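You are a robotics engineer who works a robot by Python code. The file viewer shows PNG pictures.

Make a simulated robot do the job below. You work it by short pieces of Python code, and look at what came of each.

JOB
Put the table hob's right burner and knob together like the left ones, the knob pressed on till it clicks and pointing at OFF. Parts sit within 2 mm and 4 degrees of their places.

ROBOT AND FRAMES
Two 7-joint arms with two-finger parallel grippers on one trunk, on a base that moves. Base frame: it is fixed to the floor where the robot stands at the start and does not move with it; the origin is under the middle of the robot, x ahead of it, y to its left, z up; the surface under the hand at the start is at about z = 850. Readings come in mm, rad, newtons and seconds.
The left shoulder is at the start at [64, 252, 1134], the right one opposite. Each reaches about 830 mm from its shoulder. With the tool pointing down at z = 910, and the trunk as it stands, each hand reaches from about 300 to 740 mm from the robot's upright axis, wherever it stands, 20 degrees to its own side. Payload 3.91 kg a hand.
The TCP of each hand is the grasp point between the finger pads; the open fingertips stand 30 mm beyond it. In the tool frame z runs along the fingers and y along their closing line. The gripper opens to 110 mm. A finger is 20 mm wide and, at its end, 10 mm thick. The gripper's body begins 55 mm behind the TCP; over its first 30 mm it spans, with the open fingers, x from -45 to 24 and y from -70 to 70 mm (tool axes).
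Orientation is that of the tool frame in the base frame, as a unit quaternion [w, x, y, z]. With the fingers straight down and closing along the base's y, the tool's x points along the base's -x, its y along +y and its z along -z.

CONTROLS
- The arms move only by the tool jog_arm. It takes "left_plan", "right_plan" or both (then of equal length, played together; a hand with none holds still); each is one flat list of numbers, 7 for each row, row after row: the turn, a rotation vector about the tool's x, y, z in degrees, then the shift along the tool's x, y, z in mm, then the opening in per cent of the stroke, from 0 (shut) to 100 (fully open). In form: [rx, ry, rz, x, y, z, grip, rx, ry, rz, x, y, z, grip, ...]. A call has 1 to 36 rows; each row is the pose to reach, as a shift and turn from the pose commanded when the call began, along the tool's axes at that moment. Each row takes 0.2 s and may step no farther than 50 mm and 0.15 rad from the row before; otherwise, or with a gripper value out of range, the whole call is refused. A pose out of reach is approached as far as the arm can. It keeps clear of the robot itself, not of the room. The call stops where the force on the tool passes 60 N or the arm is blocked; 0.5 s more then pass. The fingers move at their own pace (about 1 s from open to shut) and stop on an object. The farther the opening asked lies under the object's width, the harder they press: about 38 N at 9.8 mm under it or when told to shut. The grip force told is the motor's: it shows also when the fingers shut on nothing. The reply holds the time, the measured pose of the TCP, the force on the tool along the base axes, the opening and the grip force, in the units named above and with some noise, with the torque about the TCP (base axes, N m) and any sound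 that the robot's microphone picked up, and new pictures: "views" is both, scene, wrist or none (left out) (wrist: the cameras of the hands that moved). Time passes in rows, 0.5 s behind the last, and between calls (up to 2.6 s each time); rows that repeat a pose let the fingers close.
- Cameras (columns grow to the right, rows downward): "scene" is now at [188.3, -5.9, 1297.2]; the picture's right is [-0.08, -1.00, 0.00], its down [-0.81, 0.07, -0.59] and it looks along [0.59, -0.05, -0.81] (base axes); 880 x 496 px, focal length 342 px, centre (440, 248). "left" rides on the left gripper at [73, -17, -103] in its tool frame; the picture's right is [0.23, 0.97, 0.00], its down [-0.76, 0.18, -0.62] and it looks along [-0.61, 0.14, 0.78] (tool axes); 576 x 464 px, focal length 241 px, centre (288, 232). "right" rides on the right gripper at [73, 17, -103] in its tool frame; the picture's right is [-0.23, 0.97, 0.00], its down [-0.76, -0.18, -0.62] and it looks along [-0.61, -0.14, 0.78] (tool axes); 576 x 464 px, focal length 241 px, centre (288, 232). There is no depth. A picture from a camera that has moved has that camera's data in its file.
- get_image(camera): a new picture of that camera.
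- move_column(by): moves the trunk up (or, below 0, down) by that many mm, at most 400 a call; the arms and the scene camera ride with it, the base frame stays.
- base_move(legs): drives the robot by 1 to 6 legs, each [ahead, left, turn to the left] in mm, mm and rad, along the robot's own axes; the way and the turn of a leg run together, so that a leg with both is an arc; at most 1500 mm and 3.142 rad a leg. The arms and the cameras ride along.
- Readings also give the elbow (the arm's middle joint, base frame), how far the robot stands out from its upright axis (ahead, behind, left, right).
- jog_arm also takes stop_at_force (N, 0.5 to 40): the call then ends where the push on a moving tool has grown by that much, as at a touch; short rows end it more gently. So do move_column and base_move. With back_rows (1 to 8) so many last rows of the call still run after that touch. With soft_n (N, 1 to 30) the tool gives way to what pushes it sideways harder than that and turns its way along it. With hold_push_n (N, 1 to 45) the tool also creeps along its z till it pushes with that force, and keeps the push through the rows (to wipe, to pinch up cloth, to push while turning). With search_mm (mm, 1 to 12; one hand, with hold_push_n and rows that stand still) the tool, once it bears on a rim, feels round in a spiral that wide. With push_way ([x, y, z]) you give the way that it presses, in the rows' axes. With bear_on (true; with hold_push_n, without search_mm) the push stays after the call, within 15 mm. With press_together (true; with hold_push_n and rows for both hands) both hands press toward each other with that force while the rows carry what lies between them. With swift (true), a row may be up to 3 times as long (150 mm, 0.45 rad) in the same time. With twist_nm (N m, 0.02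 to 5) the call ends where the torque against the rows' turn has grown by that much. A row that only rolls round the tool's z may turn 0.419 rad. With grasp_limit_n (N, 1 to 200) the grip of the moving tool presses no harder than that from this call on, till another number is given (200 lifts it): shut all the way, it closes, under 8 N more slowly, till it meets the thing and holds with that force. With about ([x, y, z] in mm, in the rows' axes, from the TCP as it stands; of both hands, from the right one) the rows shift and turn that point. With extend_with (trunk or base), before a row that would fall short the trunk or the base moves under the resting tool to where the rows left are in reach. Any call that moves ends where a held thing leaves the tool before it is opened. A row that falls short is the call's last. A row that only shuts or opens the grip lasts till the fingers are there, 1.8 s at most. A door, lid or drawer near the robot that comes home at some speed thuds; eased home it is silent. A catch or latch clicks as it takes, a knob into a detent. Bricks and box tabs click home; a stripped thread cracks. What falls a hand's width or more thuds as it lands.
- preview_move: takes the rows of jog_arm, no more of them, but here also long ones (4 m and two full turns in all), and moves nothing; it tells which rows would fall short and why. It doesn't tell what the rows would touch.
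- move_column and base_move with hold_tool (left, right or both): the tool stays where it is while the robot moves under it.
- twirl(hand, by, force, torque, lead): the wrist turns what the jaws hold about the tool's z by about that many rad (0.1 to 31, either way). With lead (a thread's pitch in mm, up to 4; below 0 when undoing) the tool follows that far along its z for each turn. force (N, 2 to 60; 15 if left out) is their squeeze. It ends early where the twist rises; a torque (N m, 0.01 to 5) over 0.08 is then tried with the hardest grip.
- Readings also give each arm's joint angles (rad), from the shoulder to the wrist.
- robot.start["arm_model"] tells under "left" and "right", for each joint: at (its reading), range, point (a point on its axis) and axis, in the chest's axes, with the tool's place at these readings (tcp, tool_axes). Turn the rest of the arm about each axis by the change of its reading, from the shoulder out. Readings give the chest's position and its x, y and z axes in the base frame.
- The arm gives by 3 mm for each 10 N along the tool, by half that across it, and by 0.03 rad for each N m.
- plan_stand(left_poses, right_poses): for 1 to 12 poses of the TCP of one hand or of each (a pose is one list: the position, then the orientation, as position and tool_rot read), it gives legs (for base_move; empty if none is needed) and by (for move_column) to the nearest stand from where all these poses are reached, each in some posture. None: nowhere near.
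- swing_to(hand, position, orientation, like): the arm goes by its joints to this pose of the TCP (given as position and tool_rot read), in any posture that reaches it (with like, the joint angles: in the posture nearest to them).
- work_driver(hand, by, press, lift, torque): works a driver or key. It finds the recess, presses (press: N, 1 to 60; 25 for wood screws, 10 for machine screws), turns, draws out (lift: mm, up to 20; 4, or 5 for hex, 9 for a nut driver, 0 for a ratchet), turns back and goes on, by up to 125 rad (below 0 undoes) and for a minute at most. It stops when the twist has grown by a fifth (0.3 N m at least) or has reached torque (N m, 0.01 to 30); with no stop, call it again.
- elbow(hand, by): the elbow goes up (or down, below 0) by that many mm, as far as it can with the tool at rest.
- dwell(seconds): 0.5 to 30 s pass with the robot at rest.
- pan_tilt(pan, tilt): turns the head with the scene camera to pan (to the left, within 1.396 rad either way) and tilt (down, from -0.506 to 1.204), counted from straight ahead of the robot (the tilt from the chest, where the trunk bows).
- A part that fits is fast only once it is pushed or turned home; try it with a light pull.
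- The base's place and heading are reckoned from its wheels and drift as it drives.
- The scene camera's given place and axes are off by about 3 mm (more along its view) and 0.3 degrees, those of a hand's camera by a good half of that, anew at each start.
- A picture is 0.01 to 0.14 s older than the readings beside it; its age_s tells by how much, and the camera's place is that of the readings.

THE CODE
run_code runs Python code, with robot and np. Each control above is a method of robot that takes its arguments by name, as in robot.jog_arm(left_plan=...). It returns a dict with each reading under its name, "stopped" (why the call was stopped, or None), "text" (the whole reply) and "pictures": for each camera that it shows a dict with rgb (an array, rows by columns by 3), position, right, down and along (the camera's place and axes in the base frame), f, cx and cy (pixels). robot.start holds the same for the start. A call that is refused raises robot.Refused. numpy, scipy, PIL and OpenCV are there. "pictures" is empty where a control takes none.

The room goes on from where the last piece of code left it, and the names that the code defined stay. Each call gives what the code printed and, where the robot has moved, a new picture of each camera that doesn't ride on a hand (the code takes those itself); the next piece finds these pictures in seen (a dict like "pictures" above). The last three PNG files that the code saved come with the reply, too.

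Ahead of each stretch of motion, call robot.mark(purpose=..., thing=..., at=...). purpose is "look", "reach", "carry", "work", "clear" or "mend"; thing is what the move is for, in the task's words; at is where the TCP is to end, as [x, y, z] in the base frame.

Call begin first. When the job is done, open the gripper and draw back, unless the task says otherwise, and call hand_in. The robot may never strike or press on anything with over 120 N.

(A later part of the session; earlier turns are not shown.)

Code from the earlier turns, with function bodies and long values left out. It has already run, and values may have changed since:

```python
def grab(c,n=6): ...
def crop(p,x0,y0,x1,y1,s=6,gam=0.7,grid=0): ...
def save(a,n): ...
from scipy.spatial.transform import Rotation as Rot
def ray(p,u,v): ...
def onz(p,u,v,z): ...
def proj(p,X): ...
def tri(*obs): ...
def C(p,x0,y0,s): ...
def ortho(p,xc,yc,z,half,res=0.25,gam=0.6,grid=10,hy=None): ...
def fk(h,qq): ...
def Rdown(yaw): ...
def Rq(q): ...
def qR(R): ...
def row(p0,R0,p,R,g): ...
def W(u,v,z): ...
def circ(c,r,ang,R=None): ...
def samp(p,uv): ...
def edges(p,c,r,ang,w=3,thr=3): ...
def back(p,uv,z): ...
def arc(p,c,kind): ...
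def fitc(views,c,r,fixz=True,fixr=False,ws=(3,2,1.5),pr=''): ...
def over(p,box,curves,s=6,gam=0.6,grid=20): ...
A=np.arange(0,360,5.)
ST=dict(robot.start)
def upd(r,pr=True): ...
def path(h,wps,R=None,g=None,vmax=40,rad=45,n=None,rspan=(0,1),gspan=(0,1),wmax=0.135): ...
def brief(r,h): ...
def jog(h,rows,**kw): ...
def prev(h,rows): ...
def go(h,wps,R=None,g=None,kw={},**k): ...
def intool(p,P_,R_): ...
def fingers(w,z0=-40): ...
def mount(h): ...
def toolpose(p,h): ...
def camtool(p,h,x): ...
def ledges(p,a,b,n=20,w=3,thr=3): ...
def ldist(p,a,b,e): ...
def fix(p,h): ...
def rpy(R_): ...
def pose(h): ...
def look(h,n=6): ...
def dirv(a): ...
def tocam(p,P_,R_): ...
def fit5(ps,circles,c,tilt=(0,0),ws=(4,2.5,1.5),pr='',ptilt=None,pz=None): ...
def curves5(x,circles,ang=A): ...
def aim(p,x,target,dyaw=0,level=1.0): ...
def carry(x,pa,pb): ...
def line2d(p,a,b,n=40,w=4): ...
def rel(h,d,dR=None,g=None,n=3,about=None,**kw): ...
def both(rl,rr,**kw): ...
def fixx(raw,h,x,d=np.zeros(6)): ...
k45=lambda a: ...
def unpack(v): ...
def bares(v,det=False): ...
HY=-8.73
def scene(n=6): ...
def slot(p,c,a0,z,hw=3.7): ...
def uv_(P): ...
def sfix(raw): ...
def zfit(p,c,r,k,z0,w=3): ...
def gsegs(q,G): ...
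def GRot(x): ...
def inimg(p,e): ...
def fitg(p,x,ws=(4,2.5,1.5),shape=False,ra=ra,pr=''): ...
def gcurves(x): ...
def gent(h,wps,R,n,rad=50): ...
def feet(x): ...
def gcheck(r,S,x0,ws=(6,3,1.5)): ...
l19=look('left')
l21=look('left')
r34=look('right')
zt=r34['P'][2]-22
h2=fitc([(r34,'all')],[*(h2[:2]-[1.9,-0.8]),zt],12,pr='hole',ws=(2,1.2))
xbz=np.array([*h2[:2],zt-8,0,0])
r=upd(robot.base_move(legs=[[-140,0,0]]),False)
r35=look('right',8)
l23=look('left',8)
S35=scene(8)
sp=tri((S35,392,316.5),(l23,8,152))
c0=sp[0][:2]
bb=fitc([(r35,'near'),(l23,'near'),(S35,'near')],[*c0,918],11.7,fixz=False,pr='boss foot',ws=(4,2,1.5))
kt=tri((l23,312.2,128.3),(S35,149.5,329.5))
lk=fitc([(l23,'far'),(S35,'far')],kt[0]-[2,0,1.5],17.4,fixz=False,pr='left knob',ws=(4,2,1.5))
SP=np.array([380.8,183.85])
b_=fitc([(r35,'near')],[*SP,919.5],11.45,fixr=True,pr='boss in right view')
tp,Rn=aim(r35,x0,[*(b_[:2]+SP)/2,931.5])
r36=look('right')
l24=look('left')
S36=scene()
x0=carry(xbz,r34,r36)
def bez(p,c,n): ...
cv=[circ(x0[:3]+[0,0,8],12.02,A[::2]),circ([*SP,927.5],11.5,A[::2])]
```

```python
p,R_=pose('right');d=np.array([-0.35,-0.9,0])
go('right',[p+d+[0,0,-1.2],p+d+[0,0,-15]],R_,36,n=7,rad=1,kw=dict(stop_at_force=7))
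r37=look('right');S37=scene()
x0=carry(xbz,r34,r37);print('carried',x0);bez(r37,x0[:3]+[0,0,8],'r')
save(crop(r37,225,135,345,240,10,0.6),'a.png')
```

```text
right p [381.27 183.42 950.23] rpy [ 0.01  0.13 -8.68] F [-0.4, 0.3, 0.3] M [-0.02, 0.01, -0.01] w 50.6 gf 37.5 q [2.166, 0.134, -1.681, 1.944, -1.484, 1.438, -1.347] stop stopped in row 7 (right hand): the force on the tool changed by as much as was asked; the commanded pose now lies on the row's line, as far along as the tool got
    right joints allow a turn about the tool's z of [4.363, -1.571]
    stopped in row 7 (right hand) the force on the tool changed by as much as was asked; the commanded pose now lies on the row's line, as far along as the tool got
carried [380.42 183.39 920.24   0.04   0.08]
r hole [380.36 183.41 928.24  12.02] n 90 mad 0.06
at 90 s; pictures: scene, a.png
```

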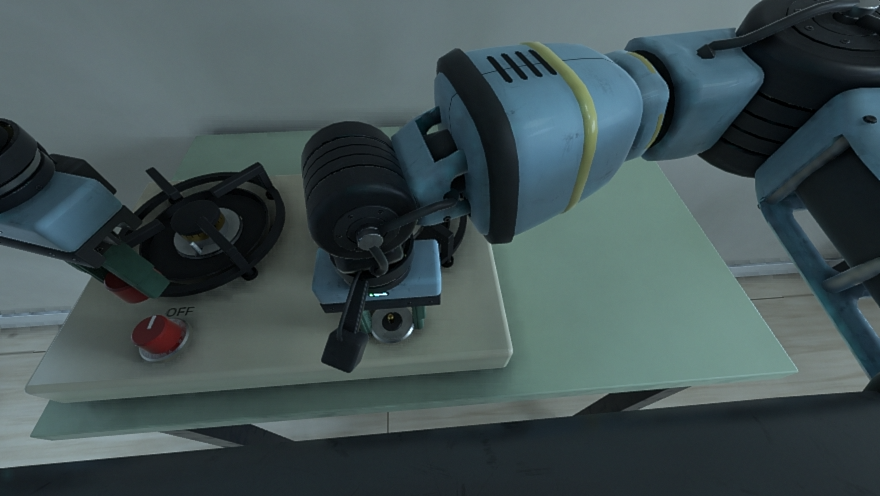

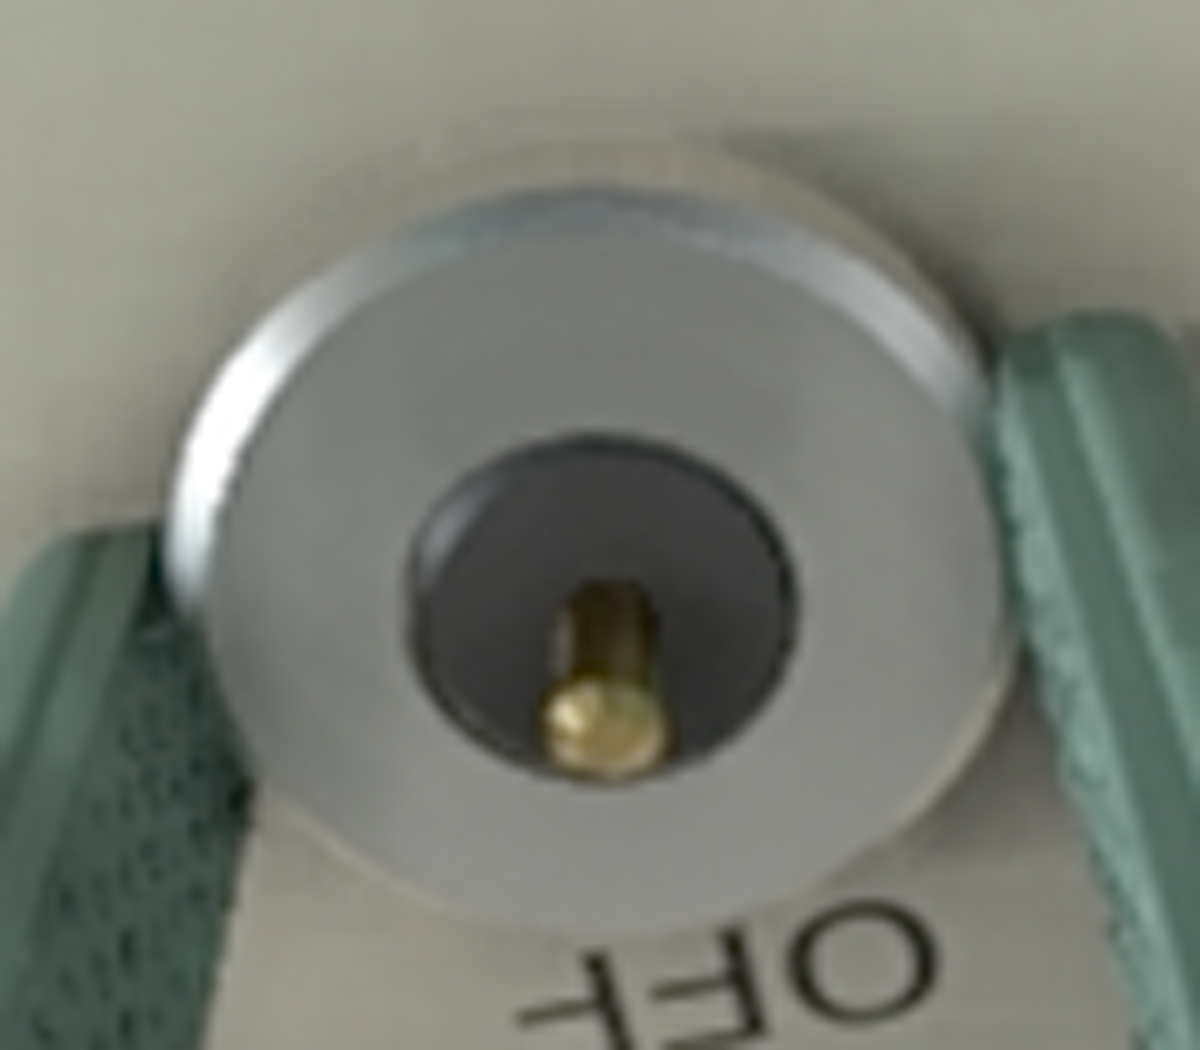

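```python
r37=look('right',30)
robot.mark(purpose='clear',thing='knob bezel',at=W(-130,-200,1015))
jog('right',[[0,0,0,0,0,-0.5,60]])
p,R_=pose('right')
go('right',[p+[0,0,62],W(-130,-200,1015)],Rdown(HY+30),60,rad=30,rspan=(0.2,1))
r38=look('right',20);l25=look('left',20);S38=scene(20)
def cen(p,X,h): u,v=np.round(proj(p,np.array(X,float))).astype(int);u=min(max(u,h),p['rgb'].shape[1]-h);return (u-h,v-h,u+h,v+h)
save(np.hstack([crop(p,*cen(p,[*SP,935],16),14,0.6) for p in(r37,r38,l25,S38)]),'a.png')
save(crop(r38,300,60,576,290,5,0.6,20),'b.png')
for n,p in(('r',r38),('l',l25),('S',S38)): bez(p,[*SP,928],n)
hh=fitc([(p,'all') for p in(r38,l25,S38)],[*SP,928],12,fixz=False,pr='hole',ws=(2.5,1.5))
fitc([(r37,'all')],[380.36,183.41,939.5],3.3,pr='spindle tip',ws=(2,1.5))
```

```text
right p [381.21 182.56 950.44] rpy [ 0.01  0.04 -8.72] F [-0.6, 0.3, 0.2] M [-0.04, 0.01, 0.0] w 65.2 gf 0.2 q [2.166, 0.138, -1.681, 1.946, -1.484, 1.438, -1.347] stop None
    right joints allow a turn about the tool's z of [4.363, -1.571]
right p [ 376.38  -18.34 1017.39] rpy [-0.05  0.1  21.16] F [0.8, -1.0, 0.6] M [0.01, -0.01, 0.02] w 65.2 gf 0.1 q [2.206, 0.778, -1.536, 2.225, -1.375, 1.621, -2.21] stop None
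    right joints allow a turn about the tool's z of [5.411, -0.698]
r hole [380.28 183.6  928.    12.02] n 87 mad 0.10
l hole [381.2  183.33 928.    12.02] n 87 mad 0.15
S hole [380.97 183.4  928.    12.02] n 87 mad 0.12
hole [380.93 183.46 928.14  12.07] n 261 mad 0.21
spindle tip [381.22 183.57 939.5    3.19] n 70 mad 0.07
at 92 s; pictures: scene, a.png, b.png
```

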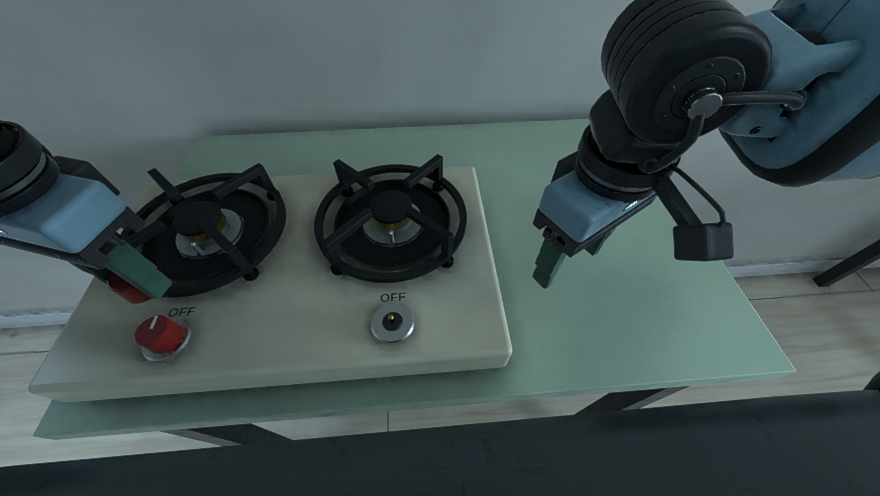

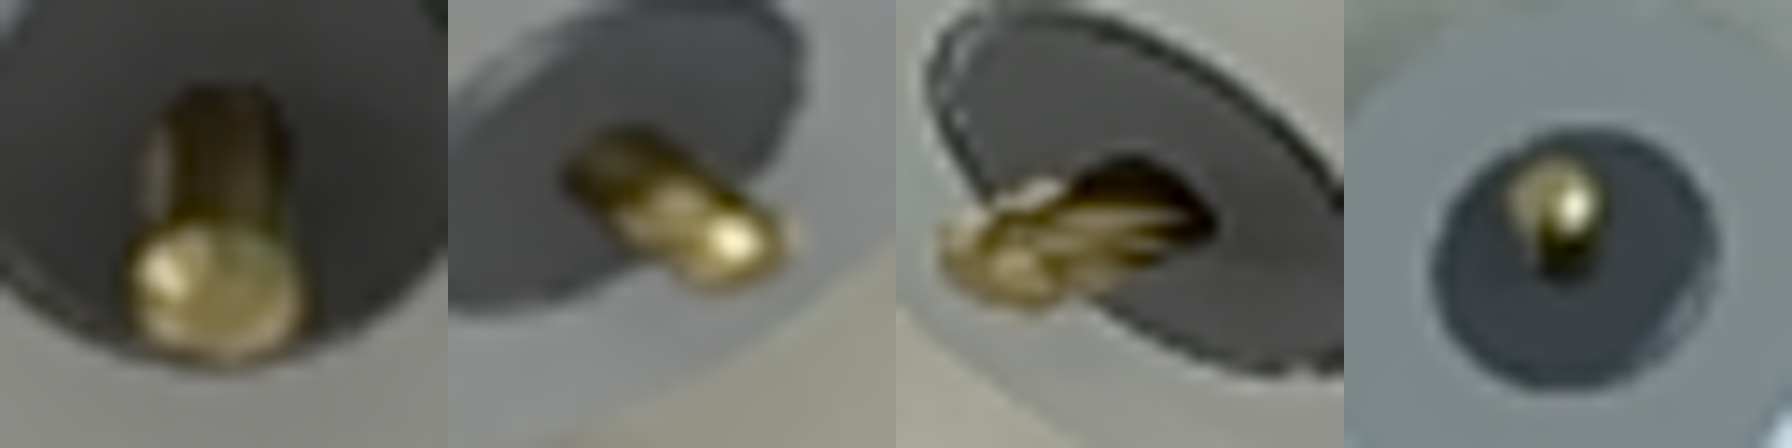

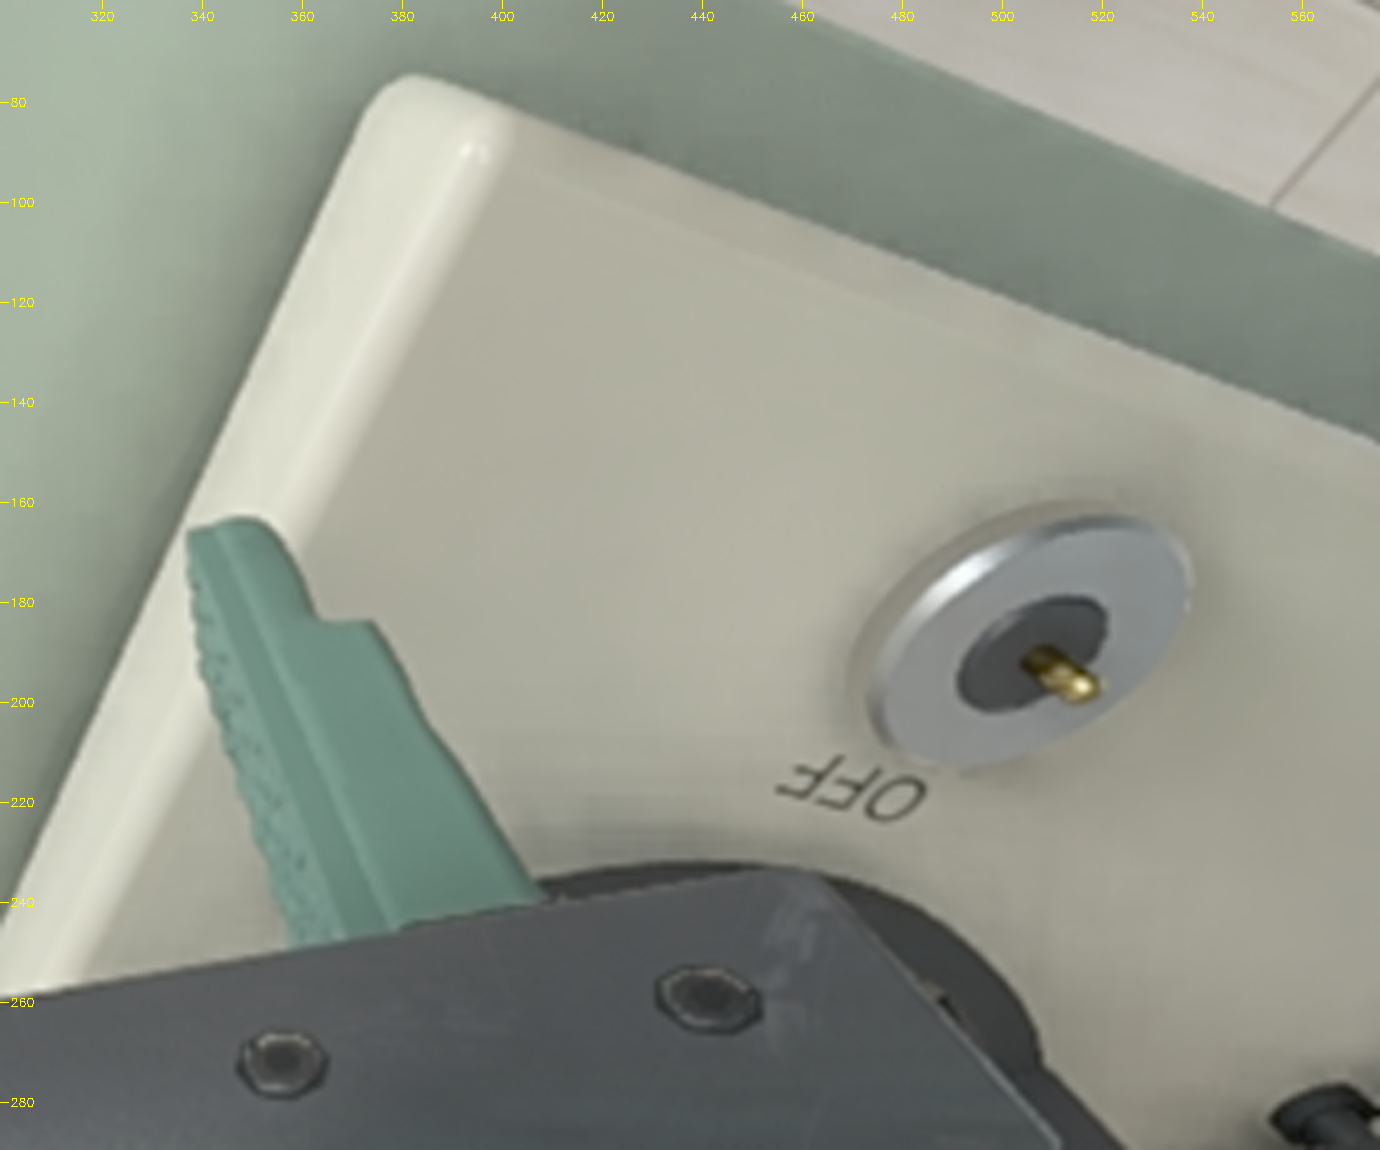

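```python
h37=fitc([(r37,'all')],[380.36,183.41,928.2],12.02,pr='hole');t37=fitc([(r37,'all')],h37[:3],23.8,pr='bezel top',ws=(2,1.2));RB=t37[3]
tb=fitc([(l25,'near')],[420.3,440,928.2],RB,fixr=True,pr='left bezel top',ws=(2,1.2));fitc([(l25,'near')],tb[:3],RB,pr='  free r',ws=(1.2,))
def pointer(p,c,a0):
    c=np.array(c[:3],float)
    for w in(3,1.5):
        d,n=dirv(a0),dirv(a0+90);F=[]
        for sg_ in(-1,1):
            e=ledges(p,c+4*d+sg_*1.6*n,c+14.5*d+sg_*1.6*n,22,w=min(w,2.2));P_=back(p,e,c[2])-c;F.append(np.polyfit(P_@d,P_@n,1))
        m=np.mean(F,0);c=c+n*m[1];a0+=np.degrees(np.arctan(m[0]))
    return a0
for n,p,c,zs in(('left',l25,[420.3,440],(953.3,951.3,929)),('table',l19,[831.3,241.2],(874.3,872.3,850)),('held',l21,[828.3,238.8],(874.3,872.3,850))):
    a=fitc([(p,'near')],[*c,zs[0]],16,pr=n+' top near',ws=(2,1.2));a=fitc([(p,'all')],a[:3],a[3],pr=n+' top',ws=(1.2,1.0))
    fitc([(p,'near')],[*a[:2],zs[1]],17.5,pr=n+' shoulder',ws=(2,1.2));fitc([(p,'near')],[*a[:2],zs[2]],18.5,pr=n+' bottom',ws=(2,1.2))
    print('  pointer',pointer(p,a,-8.7 if n=='left' else 33.8))
save(ortho(l25,420.3,440,953.3,30,0.06,0.6,5),'a.png')
```

```text
hole [380.38 183.39 928.2   12.05] n 90 mad 0.06
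bezel top [380.69 183.47 928.2   23.81] n 76 mad 0.12
left bezel top [420.67 439.8  928.2   23.81] n 51 mad 0.07
  free r [420.42 439.78 928.2   23.61] n 51 mad 0.05
left top near [420.45 439.82 953.3   15.7 ] n 51 mad 0.07
left top [420.53 439.79 953.3   15.77] n 58 mad 0.07
left shoulder [420.52 439.71 951.3   17.75] n 45 mad 0.07
left bottom [420.69 439.75 929.    18.95] n 51 mad 0.07
  pointer -8.425306221367125
table top near [831.53 241.55 874.3   15.95] n 41 mad 0.08
table top [831.67 241.55 874.3   16.04] n 66 mad 0.11
table shoulder [831.16 241.14 872.3   17.57] n 51 mad 0.06
table bottom [831.39 241.22 850.    18.61] n 51 mad 0.08
  pointer 34.90533172354536
held top near [ 3996.55 18861.12   874.3  18905.54] n 0 mad nan
held top [ 3996.55 18861.12   874.3  18905.54] n 0 mad nan
held shoulder [ 3996.55 18861.12   872.3     17.5 ] n 0 mad nan
held bottom [ 3996.55 18861.12   850.      18.5 ] n 0 mad nan
Traceback (most recent call last):
  File "code63", line 15, in <module>
    print('  pointer',pointer(p,a,-8.7 if n=='left' else 33.8))
                      ~~~~~~~^^^^^^^^^^^^^^^^^^^^^^^^^^^^^^^^^
  File "code63", line 9, in pointer
    e=ledges(p,c+4*d+sg_*1.6*n,c+14.5*d+sg_*1.6*n,22,w=min(w,2.2));P_=back(p,e,c[2])-c;F.append(np.polyfit(P_@d,P_@n,1))
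                                                                                                ~~~~~~~~~~^^^^^^^^^^^^^
TypeError: expected non-empty vector for x
at 92 s; pictures: none, as the robot has not moved
```

```python
KNOB=[(15.9,24.3,'all'),(17.65,22.3,'near'),(18.75,0,'near')]
print(onz(l21,288.7,210.5,874.3))
a=fitc([(l21,'far')],onz(l21,288.7,210.5,874.3),15.9,fixr=True,ws=(3,1.5),pr='top far')
xk=fit5([l21],KNOB,[*a[:2],850],ws=(2.5,1.5,1.2),pr='held at table',ptilt=0.05);print(l21['R'].inv().apply(xk[:3]-l21['P']),pointer(l21,xk[:3]+[0,0,24.3],34.5))
fit5([l19],KNOB,[831.4,241.3,850],ws=(2,1.2),pr='table',ptilt=0.05)
fit5([l25],KNOB,[420.5,439.8,929],ws=(2,1.2),pr='left',ptilt=0.05)
x0=carry(xk,l21,l25);print(x0)
xk2=fit5([l25],KNOB,x0[:3],x0[3:],ws=(2,1.2),pr='held now',ptilt=0.05);pa=pointer(l25,xk2[:3]+[0,0,24.3],-8);print(pa,rpy(l25['R']))
save(np.hstack([over(l21,(240,145,340,250),curves5(xk,KNOB),8),over(l25,(240,145,340,250),curves5(xk2,KNOB),8)]),'a.png')
```

```text
[828.96 239.35 874.3 ]
top far [828.96 238.96 874.3   15.9 ] n 44 mad 0.10
held at table [830.38 239.89 848.01   0.    -0.  ] n 172 mad 0.13 [-0.05, 0.28, -0.12]
[-0.21 -0.02 34.86] 35.28800548272357
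table [831.04 241.14 851.46   0.    -0.  ] n 168 mad 0.13 [-0.05, 0.16, -0.11]
left [419.63 439.67 934.23  -0.    -0.  ] n 177 mad 0.13 [-0.06, 0.13, -0.01]
[ 439.38  416.92 1004.77   -0.31   -0.13]
held now [ 439.15  417.03 1005.35   -0.31   -0.13] n 168 mad 0.17 [0.01, 0.23, -0.12]
-7.4009001855763765 [ -0.06  -0.2  -27.34]
at 92 s; pictures: a.png
```

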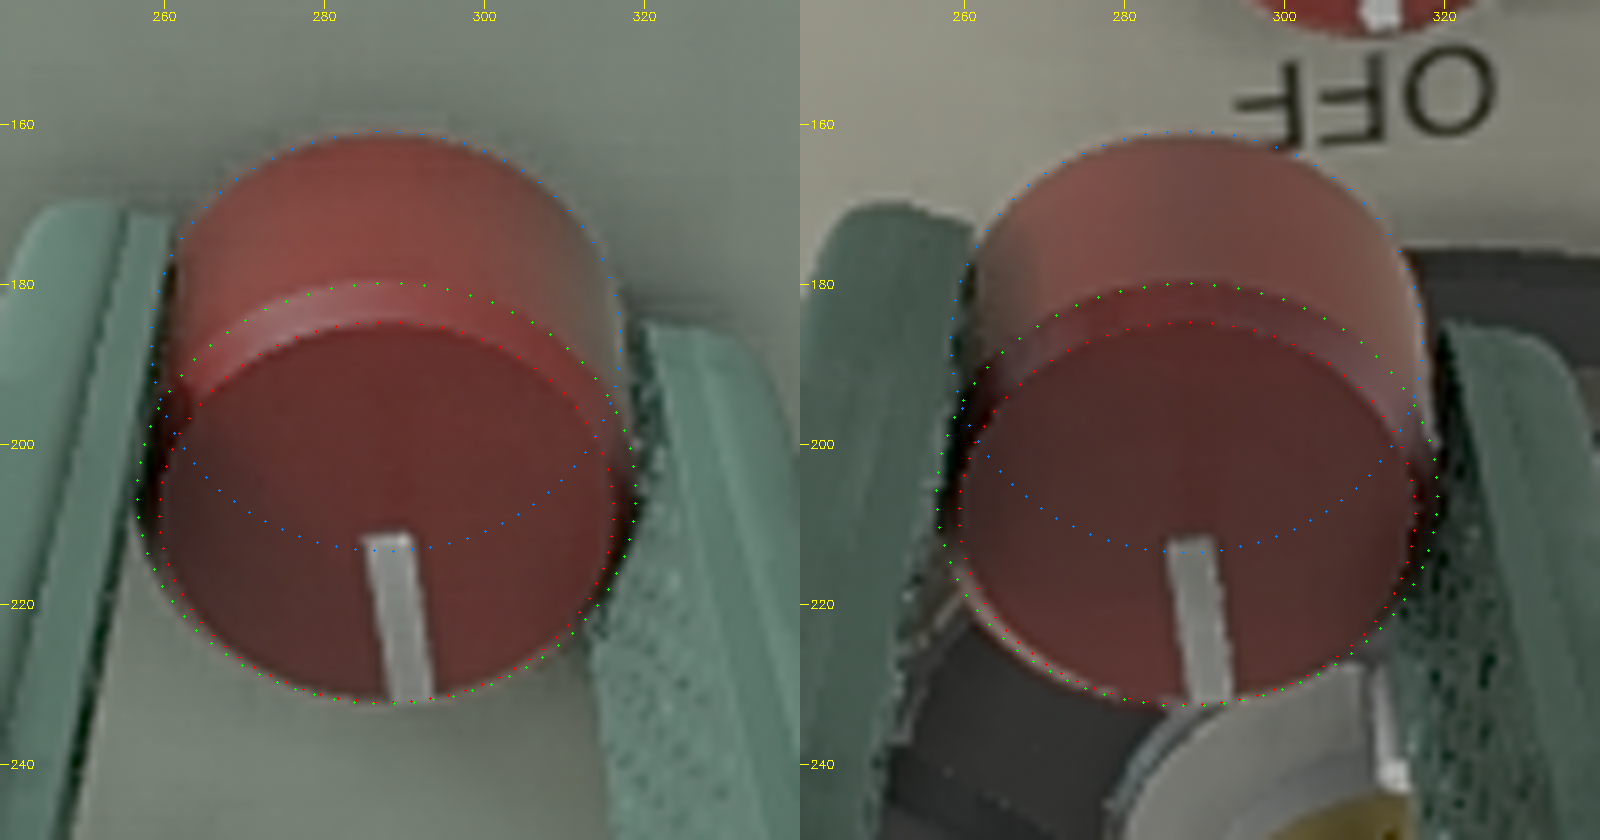

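```python
SP=np.array([381.0,183.45])
tp,Rn=aim(l25,xk2,[381.2,183.35,946],dyaw=-1.2)
robot.mark(purpose='carry',thing='knob',at=list(tp))
go('left',[tp+[3,12,42],tp],Rn,20,rad=35)
def kcheck():
    l=look('left',10);r=look('right',10);S=scene(8)
    x0=carry(xk2,l25,l);x=fit5([l],KNOB,x0[:3],x0[3:],ws=(2,1.2),pr='knob L',ptilt=0.3,pz=0.2);print('  carried',x0,'pointer',pointer(l,x[:3]+[0,0,24.3],-8.5))
    bl=fitc([(l,'near')],[*SP,928.2],RB,fixr=True,pr='bezel L',ws=(2.5,1.2))
    br=fitc([(r,np.arange(150,310,3.))],[*SP,928.2],RB,fixr=True,pr='bezel R',ws=(1.5,1.2))
    xr=x.copy();xr[:2]+=br[:2]-bl[:2]
    print('knob-bezel',x[:2]-bl[:2])
    save(over(l,(225,120,355,250),curves5(x,KNOB)+[circ(bl[:3],RB,A)],8),'a.png')
    save(over(r,(456,145,576,255),curves5(xr,KNOB,A[::2])+[circ(br[:3],RB,A[::2])],10),'b.png')
    return l,r,S,x,bl,br
l26,r39,S39,x,bl,br=kcheck()
fitc([(r38,np.arange(150,310,3.))],[*SP,928.2],RB,fixr=True,pr='(bezel R before, hole 380.2 183.4)',ws=(1.5,1.2))
```

```text
left p [379.21 183.46 979.19] rpy [  0.29  -0.08 -28.29] F [0.0, 0.0, 0.0] M [0.0, -0.04, -0.01] w 34.9 gf 38.3 q [2.084, 0.368, -1.518, 2.133, 1.642, -1.611, 1.426] stop None
    left joints allow a turn about the tool's z of [4.363, -1.571]
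knob L [379.23 183.57 944.92   0.06  -0.24] n 168 mad 0.13 [-0.03, 0.16, -0.02]
  carried [379.27 183.58 944.9    0.05  -0.19] pointer -8.155203989588651
bezel L [379.64 182.62 928.2   23.81] n 51 mad 0.10
bezel R [380.26 183.64 928.2   23.81] n 53 mad 0.15
knob-bezel [-0.41  0.95]
(bezel R before, hole 380.2 183.4) [380.09 183.48 928.2   23.81] n 52 mad 0.14
at 95 s; pictures: scene, a.png, b.png
```

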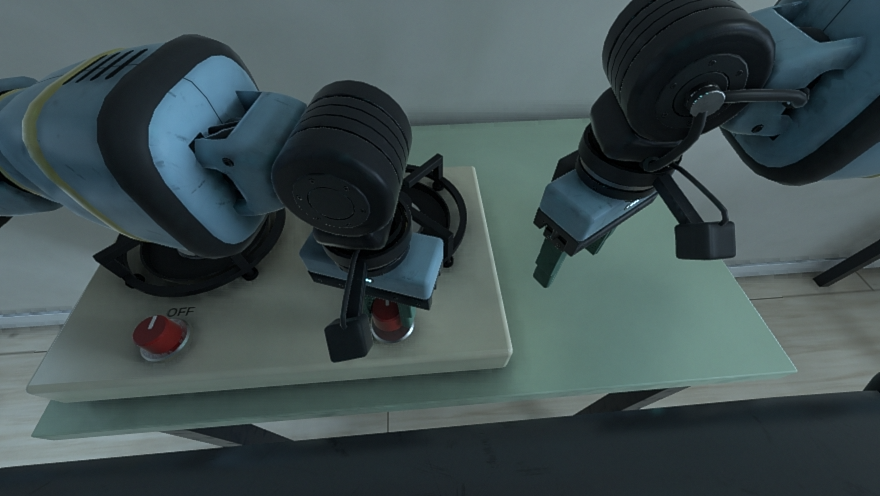

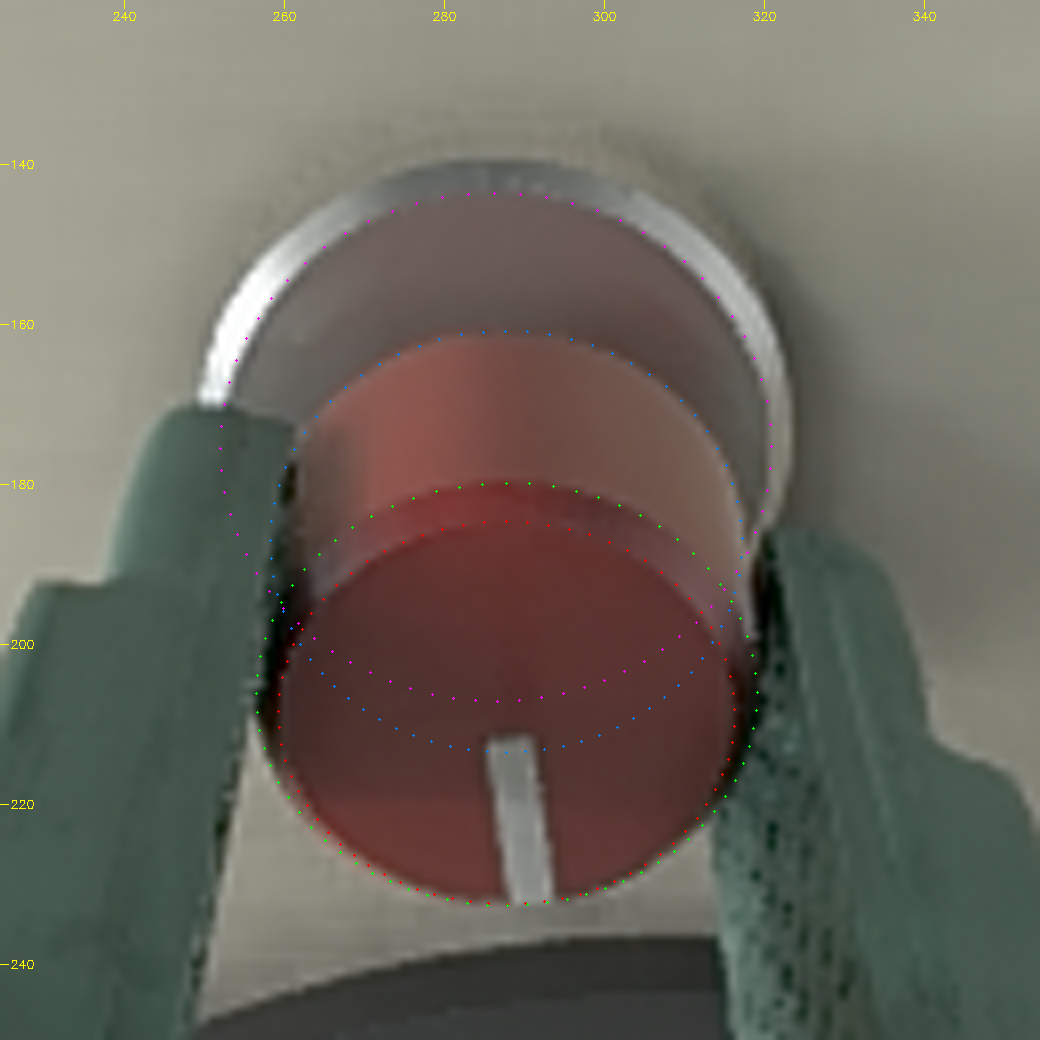

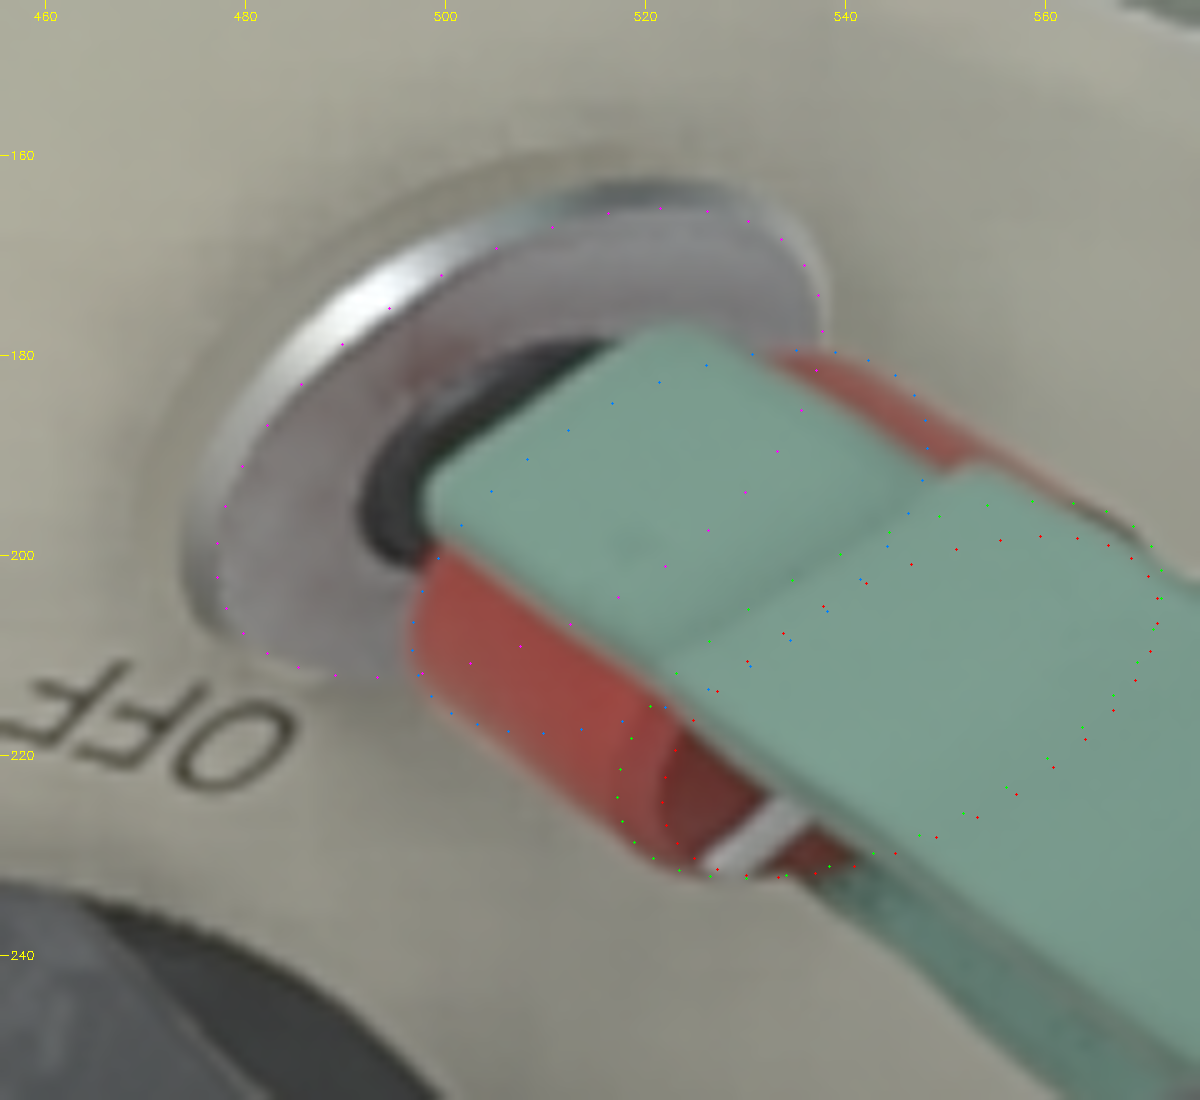

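```python
p,R_=pose('left');d=np.array([0.55,-0.9,0])
robot.mark(purpose='work',thing='knob',at=list(p+d+[0,0,-16]))
go('left',[p+d+[0,0,-1.5],p+d+[0,0,-17]],Rot.from_euler('z',-0.4,degrees=True)*R_,20,n=9,rad=1,rspan=(0,0.2),kw=dict(stop_at_force=6))
print(ST['text'])
l27,r40,S40,x,bl,br=kcheck()
```

```text
left p [380.53 183.86 973.55] rpy [  0.32   0.12 -28.86] F [-3.2, 0.9, -0.9] M [0.04, 0.1, 0.0] w 34.9 gf 37.7 q [2.087, 0.367, -1.538, 2.129, 1.639, -1.595, 1.412] stop stopped in row 6 (left hand): the force on the tool changed by as much as was asked; the commanded pose now lies on the row's line, as far along as the tool got
    left joints allow a turn about the tool's z of [4.363, -1.571]
    stopped in row 6 (left hand) the force on the tool changed by as much as was asked; the commanded pose now lies on the row's line, as far along as the tool got
clock: 96.6
left_position: [379.9, 182.9, 974.5]
left_tool_rot: [0.001, 0.249, 0.968, 0.003]
left_wrist_force: [-3.2, 0.9, -0.9]
left_moment: [0.04, 0.1, 0.0]
left_grip_width: 34.9
left_grasp_force: 37.7
left_joint angles: [2.087, 0.367, -1.538, 2.129, 1.639, -1.595, 1.412]
left_elbow: [456.1, 482.2, 1155.2]
right_position: [376.8, -18.8, 1017.0]
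right_tool_rot: [-0.001, -0.184, 0.983, 0.0]
right_wrist_force: [0.9, -0.3, -0.1]
right_moment: [-0.01, -0.01, 0.02]
right_grip_width: 65.2
right_grasp_force: 0.2
right_joint angles: [2.213, 0.78, -1.531, 2.225, -1.37, 1.625, -2.21]
right_elbow: [265.1, -304.9, 1183.0]
left joints allow a turn about the tool's z of: [4.363, -1.571]
trunk travel left (down, up): [-402.0, 112.0]
robot x, y, heading: [25.8, 205.6, -0.146]
stands out: [443.0, 290.0, 401.0, 529.0]
chest position: [68.6, 194.1, 1147.2]
chest axes: [[0.8836, -0.136, -0.4481], [0.1521, 0.9884, -0.0001], [0.4429, -0.0681, 0.894]]
head pan, tilt: [-0.08, 0.942]
stopped in row 6 (left hand): the force on the tool changed by as much as was asked; the commanded pose now lies on the row's line, as far along as the tool got
knob L [380.46 184.06 939.27   0.18  -0.07] n 168 mad 0.12 [-0.03, 0.16, -0.0]
  carried [380.5  184.06 939.26   0.17  -0.03] pointer -8.733593962175165
bezel L [380.32 183.71 928.2   23.81] n 49 mad 0.12
bezel R [380.2  183.57 928.2   23.81] n 51 mad 0.15
knob-bezel [0.14 0.35]
at 97 s; pictures: scene, a.png, b.png
```

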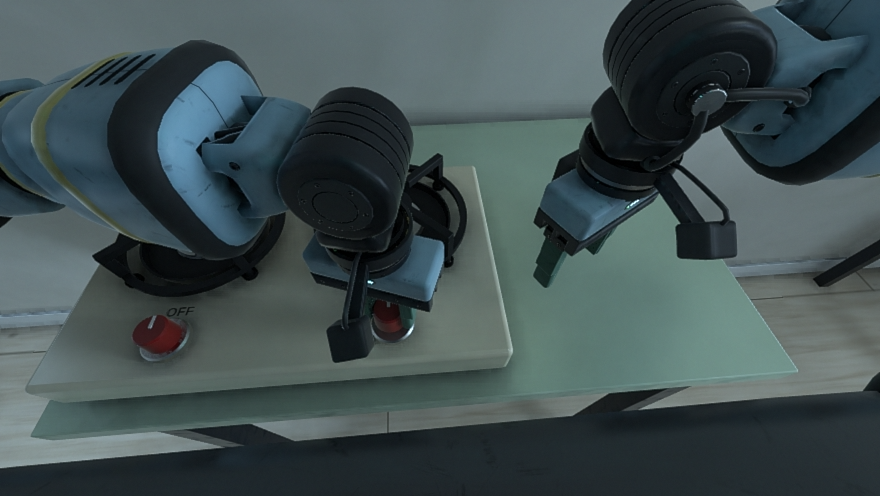

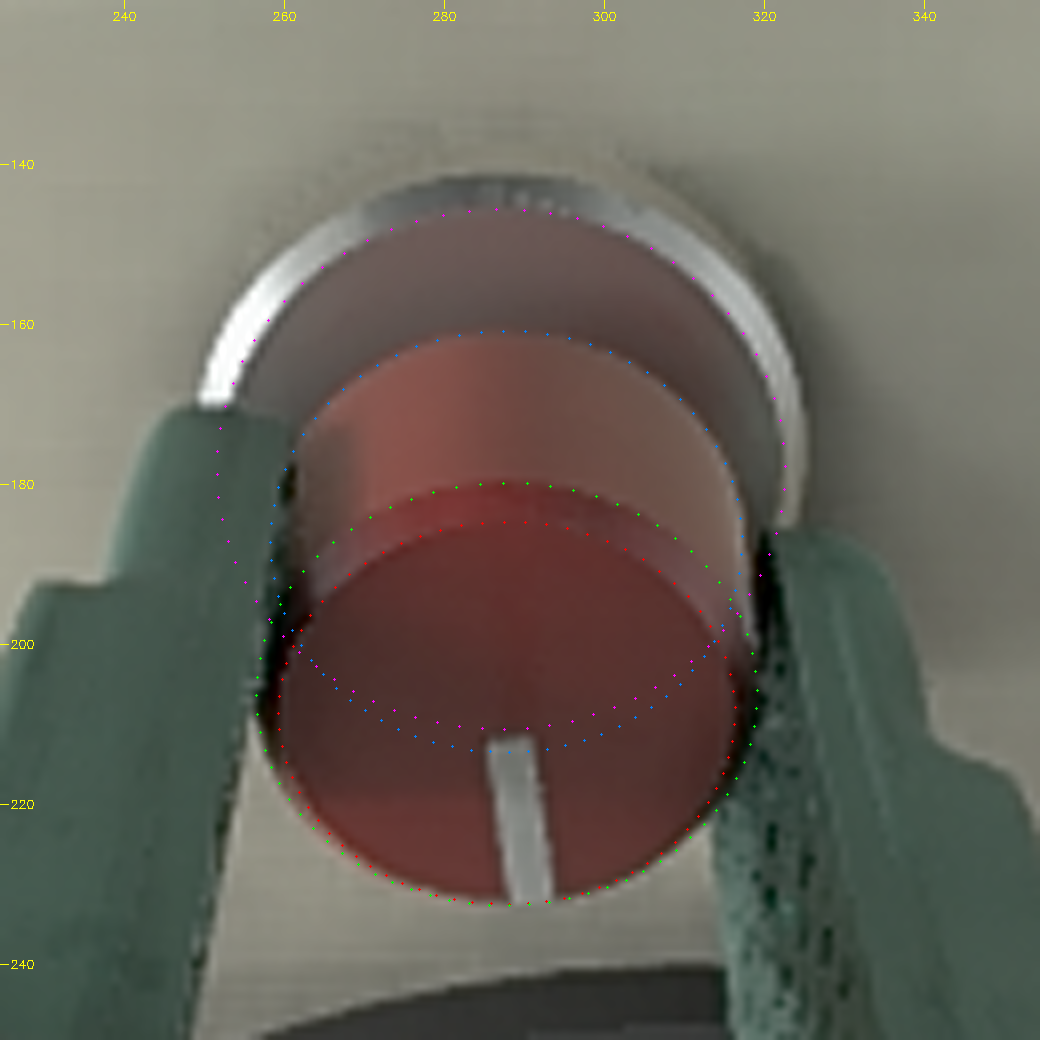

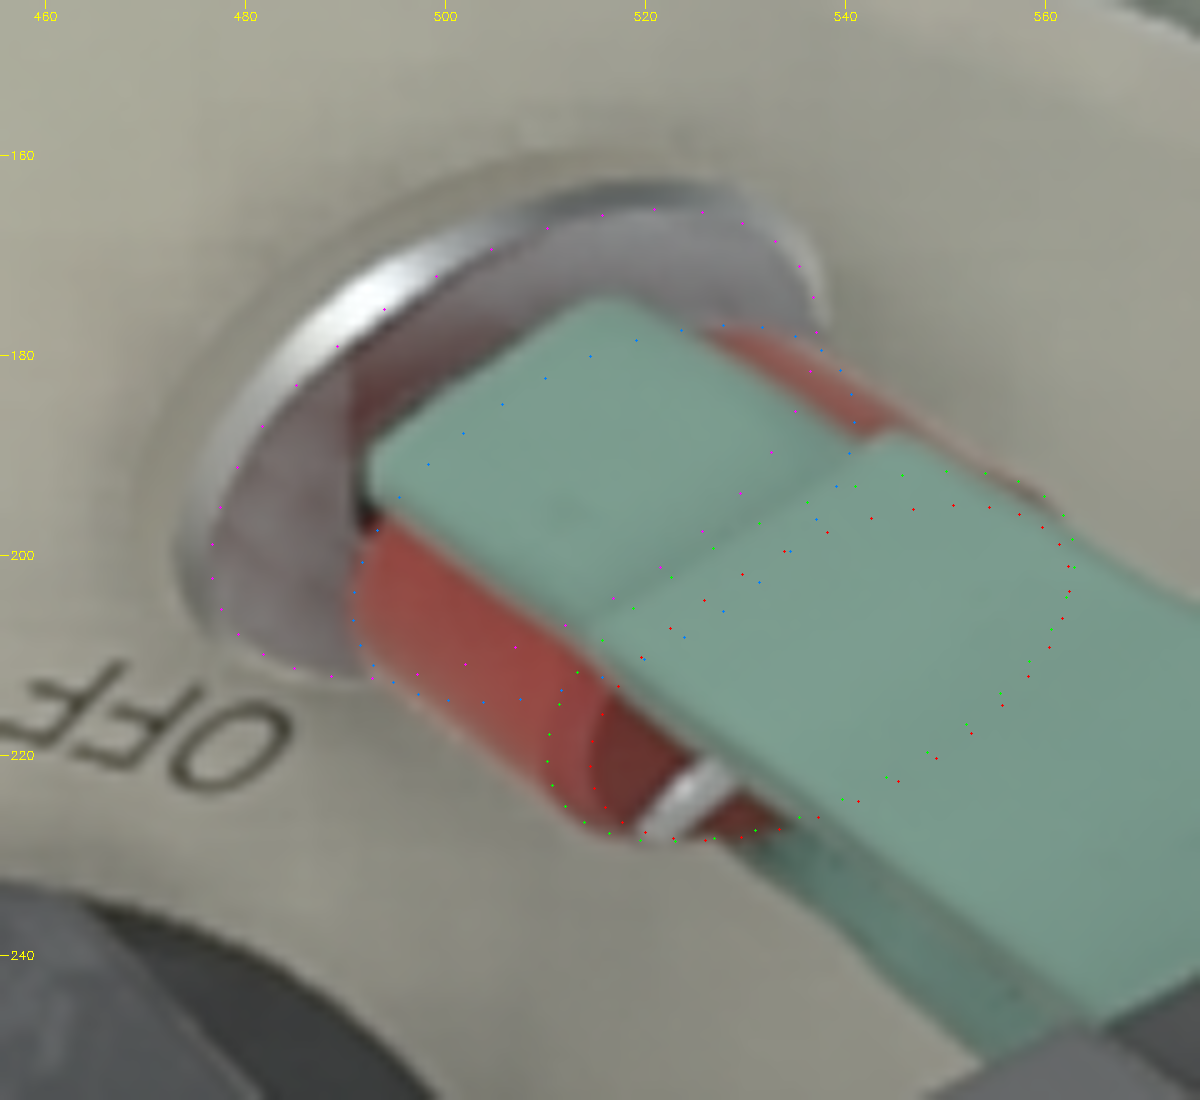

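```python
p,R_=pose('left');d=np.array([-0.5,0.1,0])
r=go('left',[p+d+[0,0,-1],p+d+[0,0,-18]],R_,20,n=14,rad=1,kw=dict(stop_at_force=25))
l28,r41,S41,x,bl,br=kcheck()
```

```text
left p [380.54 184.6  963.23] rpy [  0.05  -0.09 -28.82] F [-3.2, 3.8, 18.1] M [0.04, 0.18, 0.06] w 34.9 gf 38.4 q [2.066, 0.368, -1.552, 2.133, 1.609, -1.583, 1.414] stop None
    left joints allow a turn about the tool's z of [4.363, -1.571]
    heard snap
knob L [380.5  184.6  928.93  -0.15  -0.11] n 161 mad 0.14 [-0.13, 0.12, -0.03]
  carried [380.53 184.59 928.94  -0.17  -0.08] pointer -8.942790718219664
bezel L [380.85 183.97 928.2   23.81] n 48 mad 0.09
bezel R [380.19 183.68 928.2   23.81] n 52 mad 0.15
knob-bezel [-0.35  0.63]
at 100 s; pictures: scene, a.png, b.png
```

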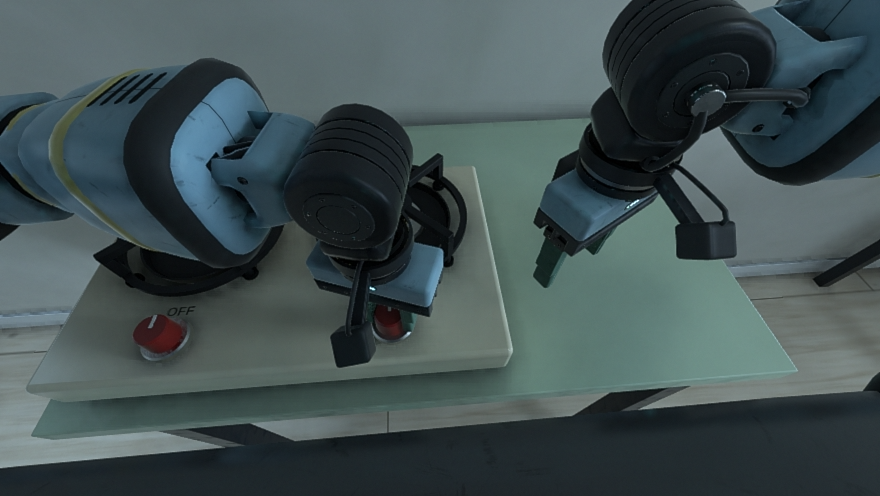

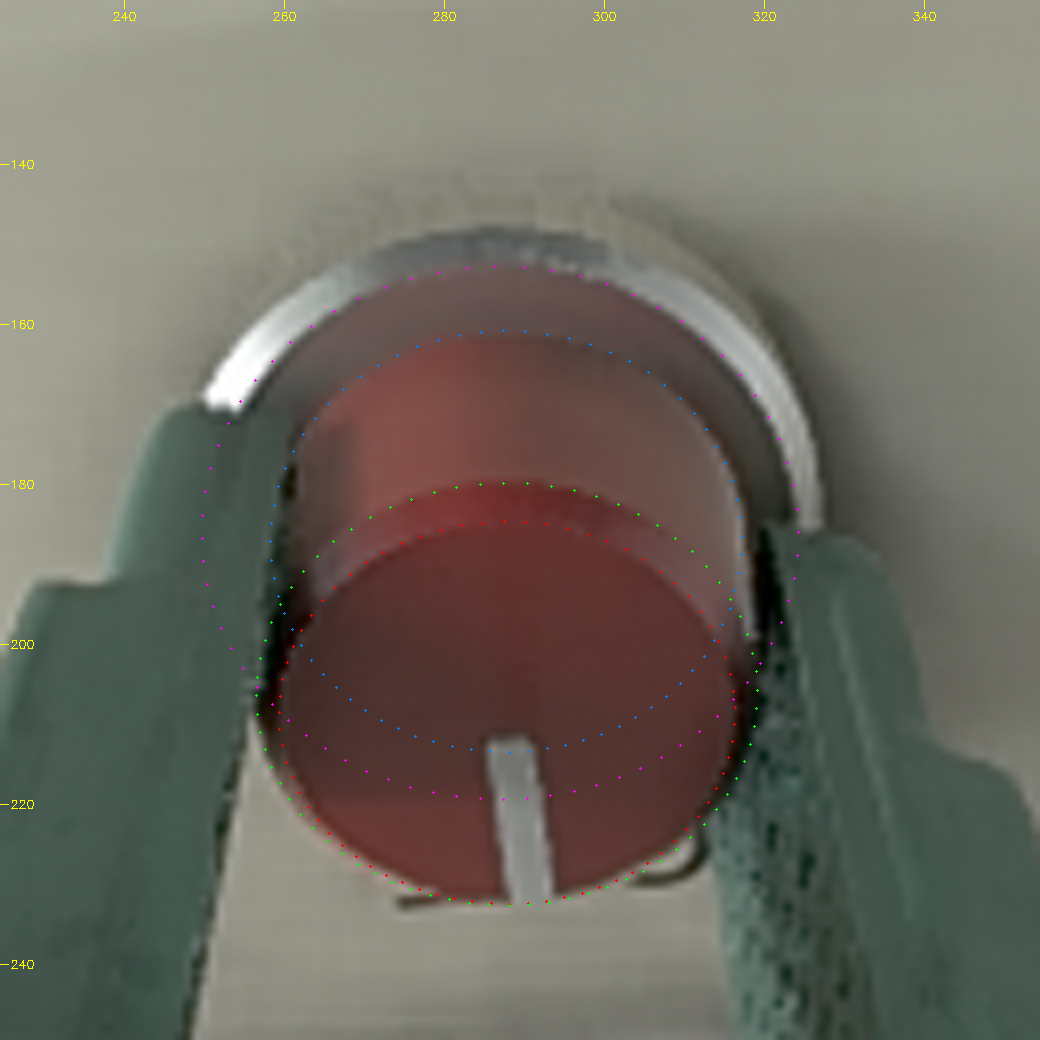

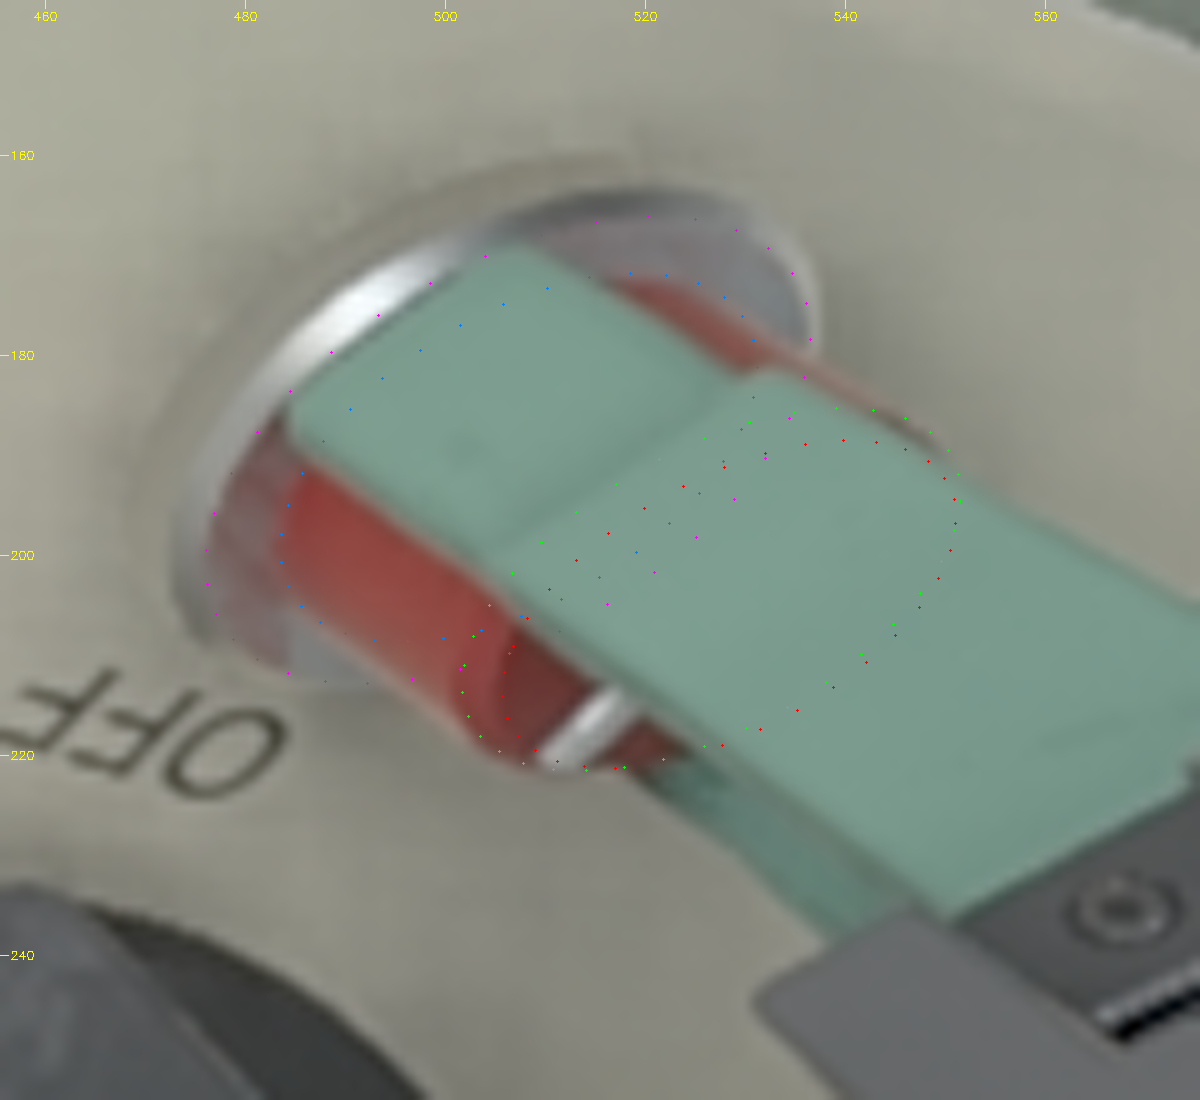

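```python
p,R_=pose('left');d=R_.inv().apply([-0.3,0.3,0])
robot.mark(purpose='work',thing='knob',at=list(p+[0,0,0.5]))
r=jog('left',[[0,0,0,d[0],d[1],z,20] for z in(-3,-6,-8,-8,-8)])
print(r['left_mean force'])
```

```text
left p [380.56 184.49 963.21] rpy [  0.12  -0.06 -28.79] F [2.4, 5.0, -2.3] M [-0.39, 0.34, 0.07] w 34.9 gf 38.3 q [2.066, 0.367, -1.552, 2.135, 1.609, -1.585, 1.419] stop None
    left_mean force [0.42, 2.9, -2.36]
    right_mean force [-0.3, 0.35, 0.09]
    left joints allow a turn about the tool's z of [4.363, -1.571]
[0.42, 2.9, -2.36]
at 101 s; pictures: scene
```

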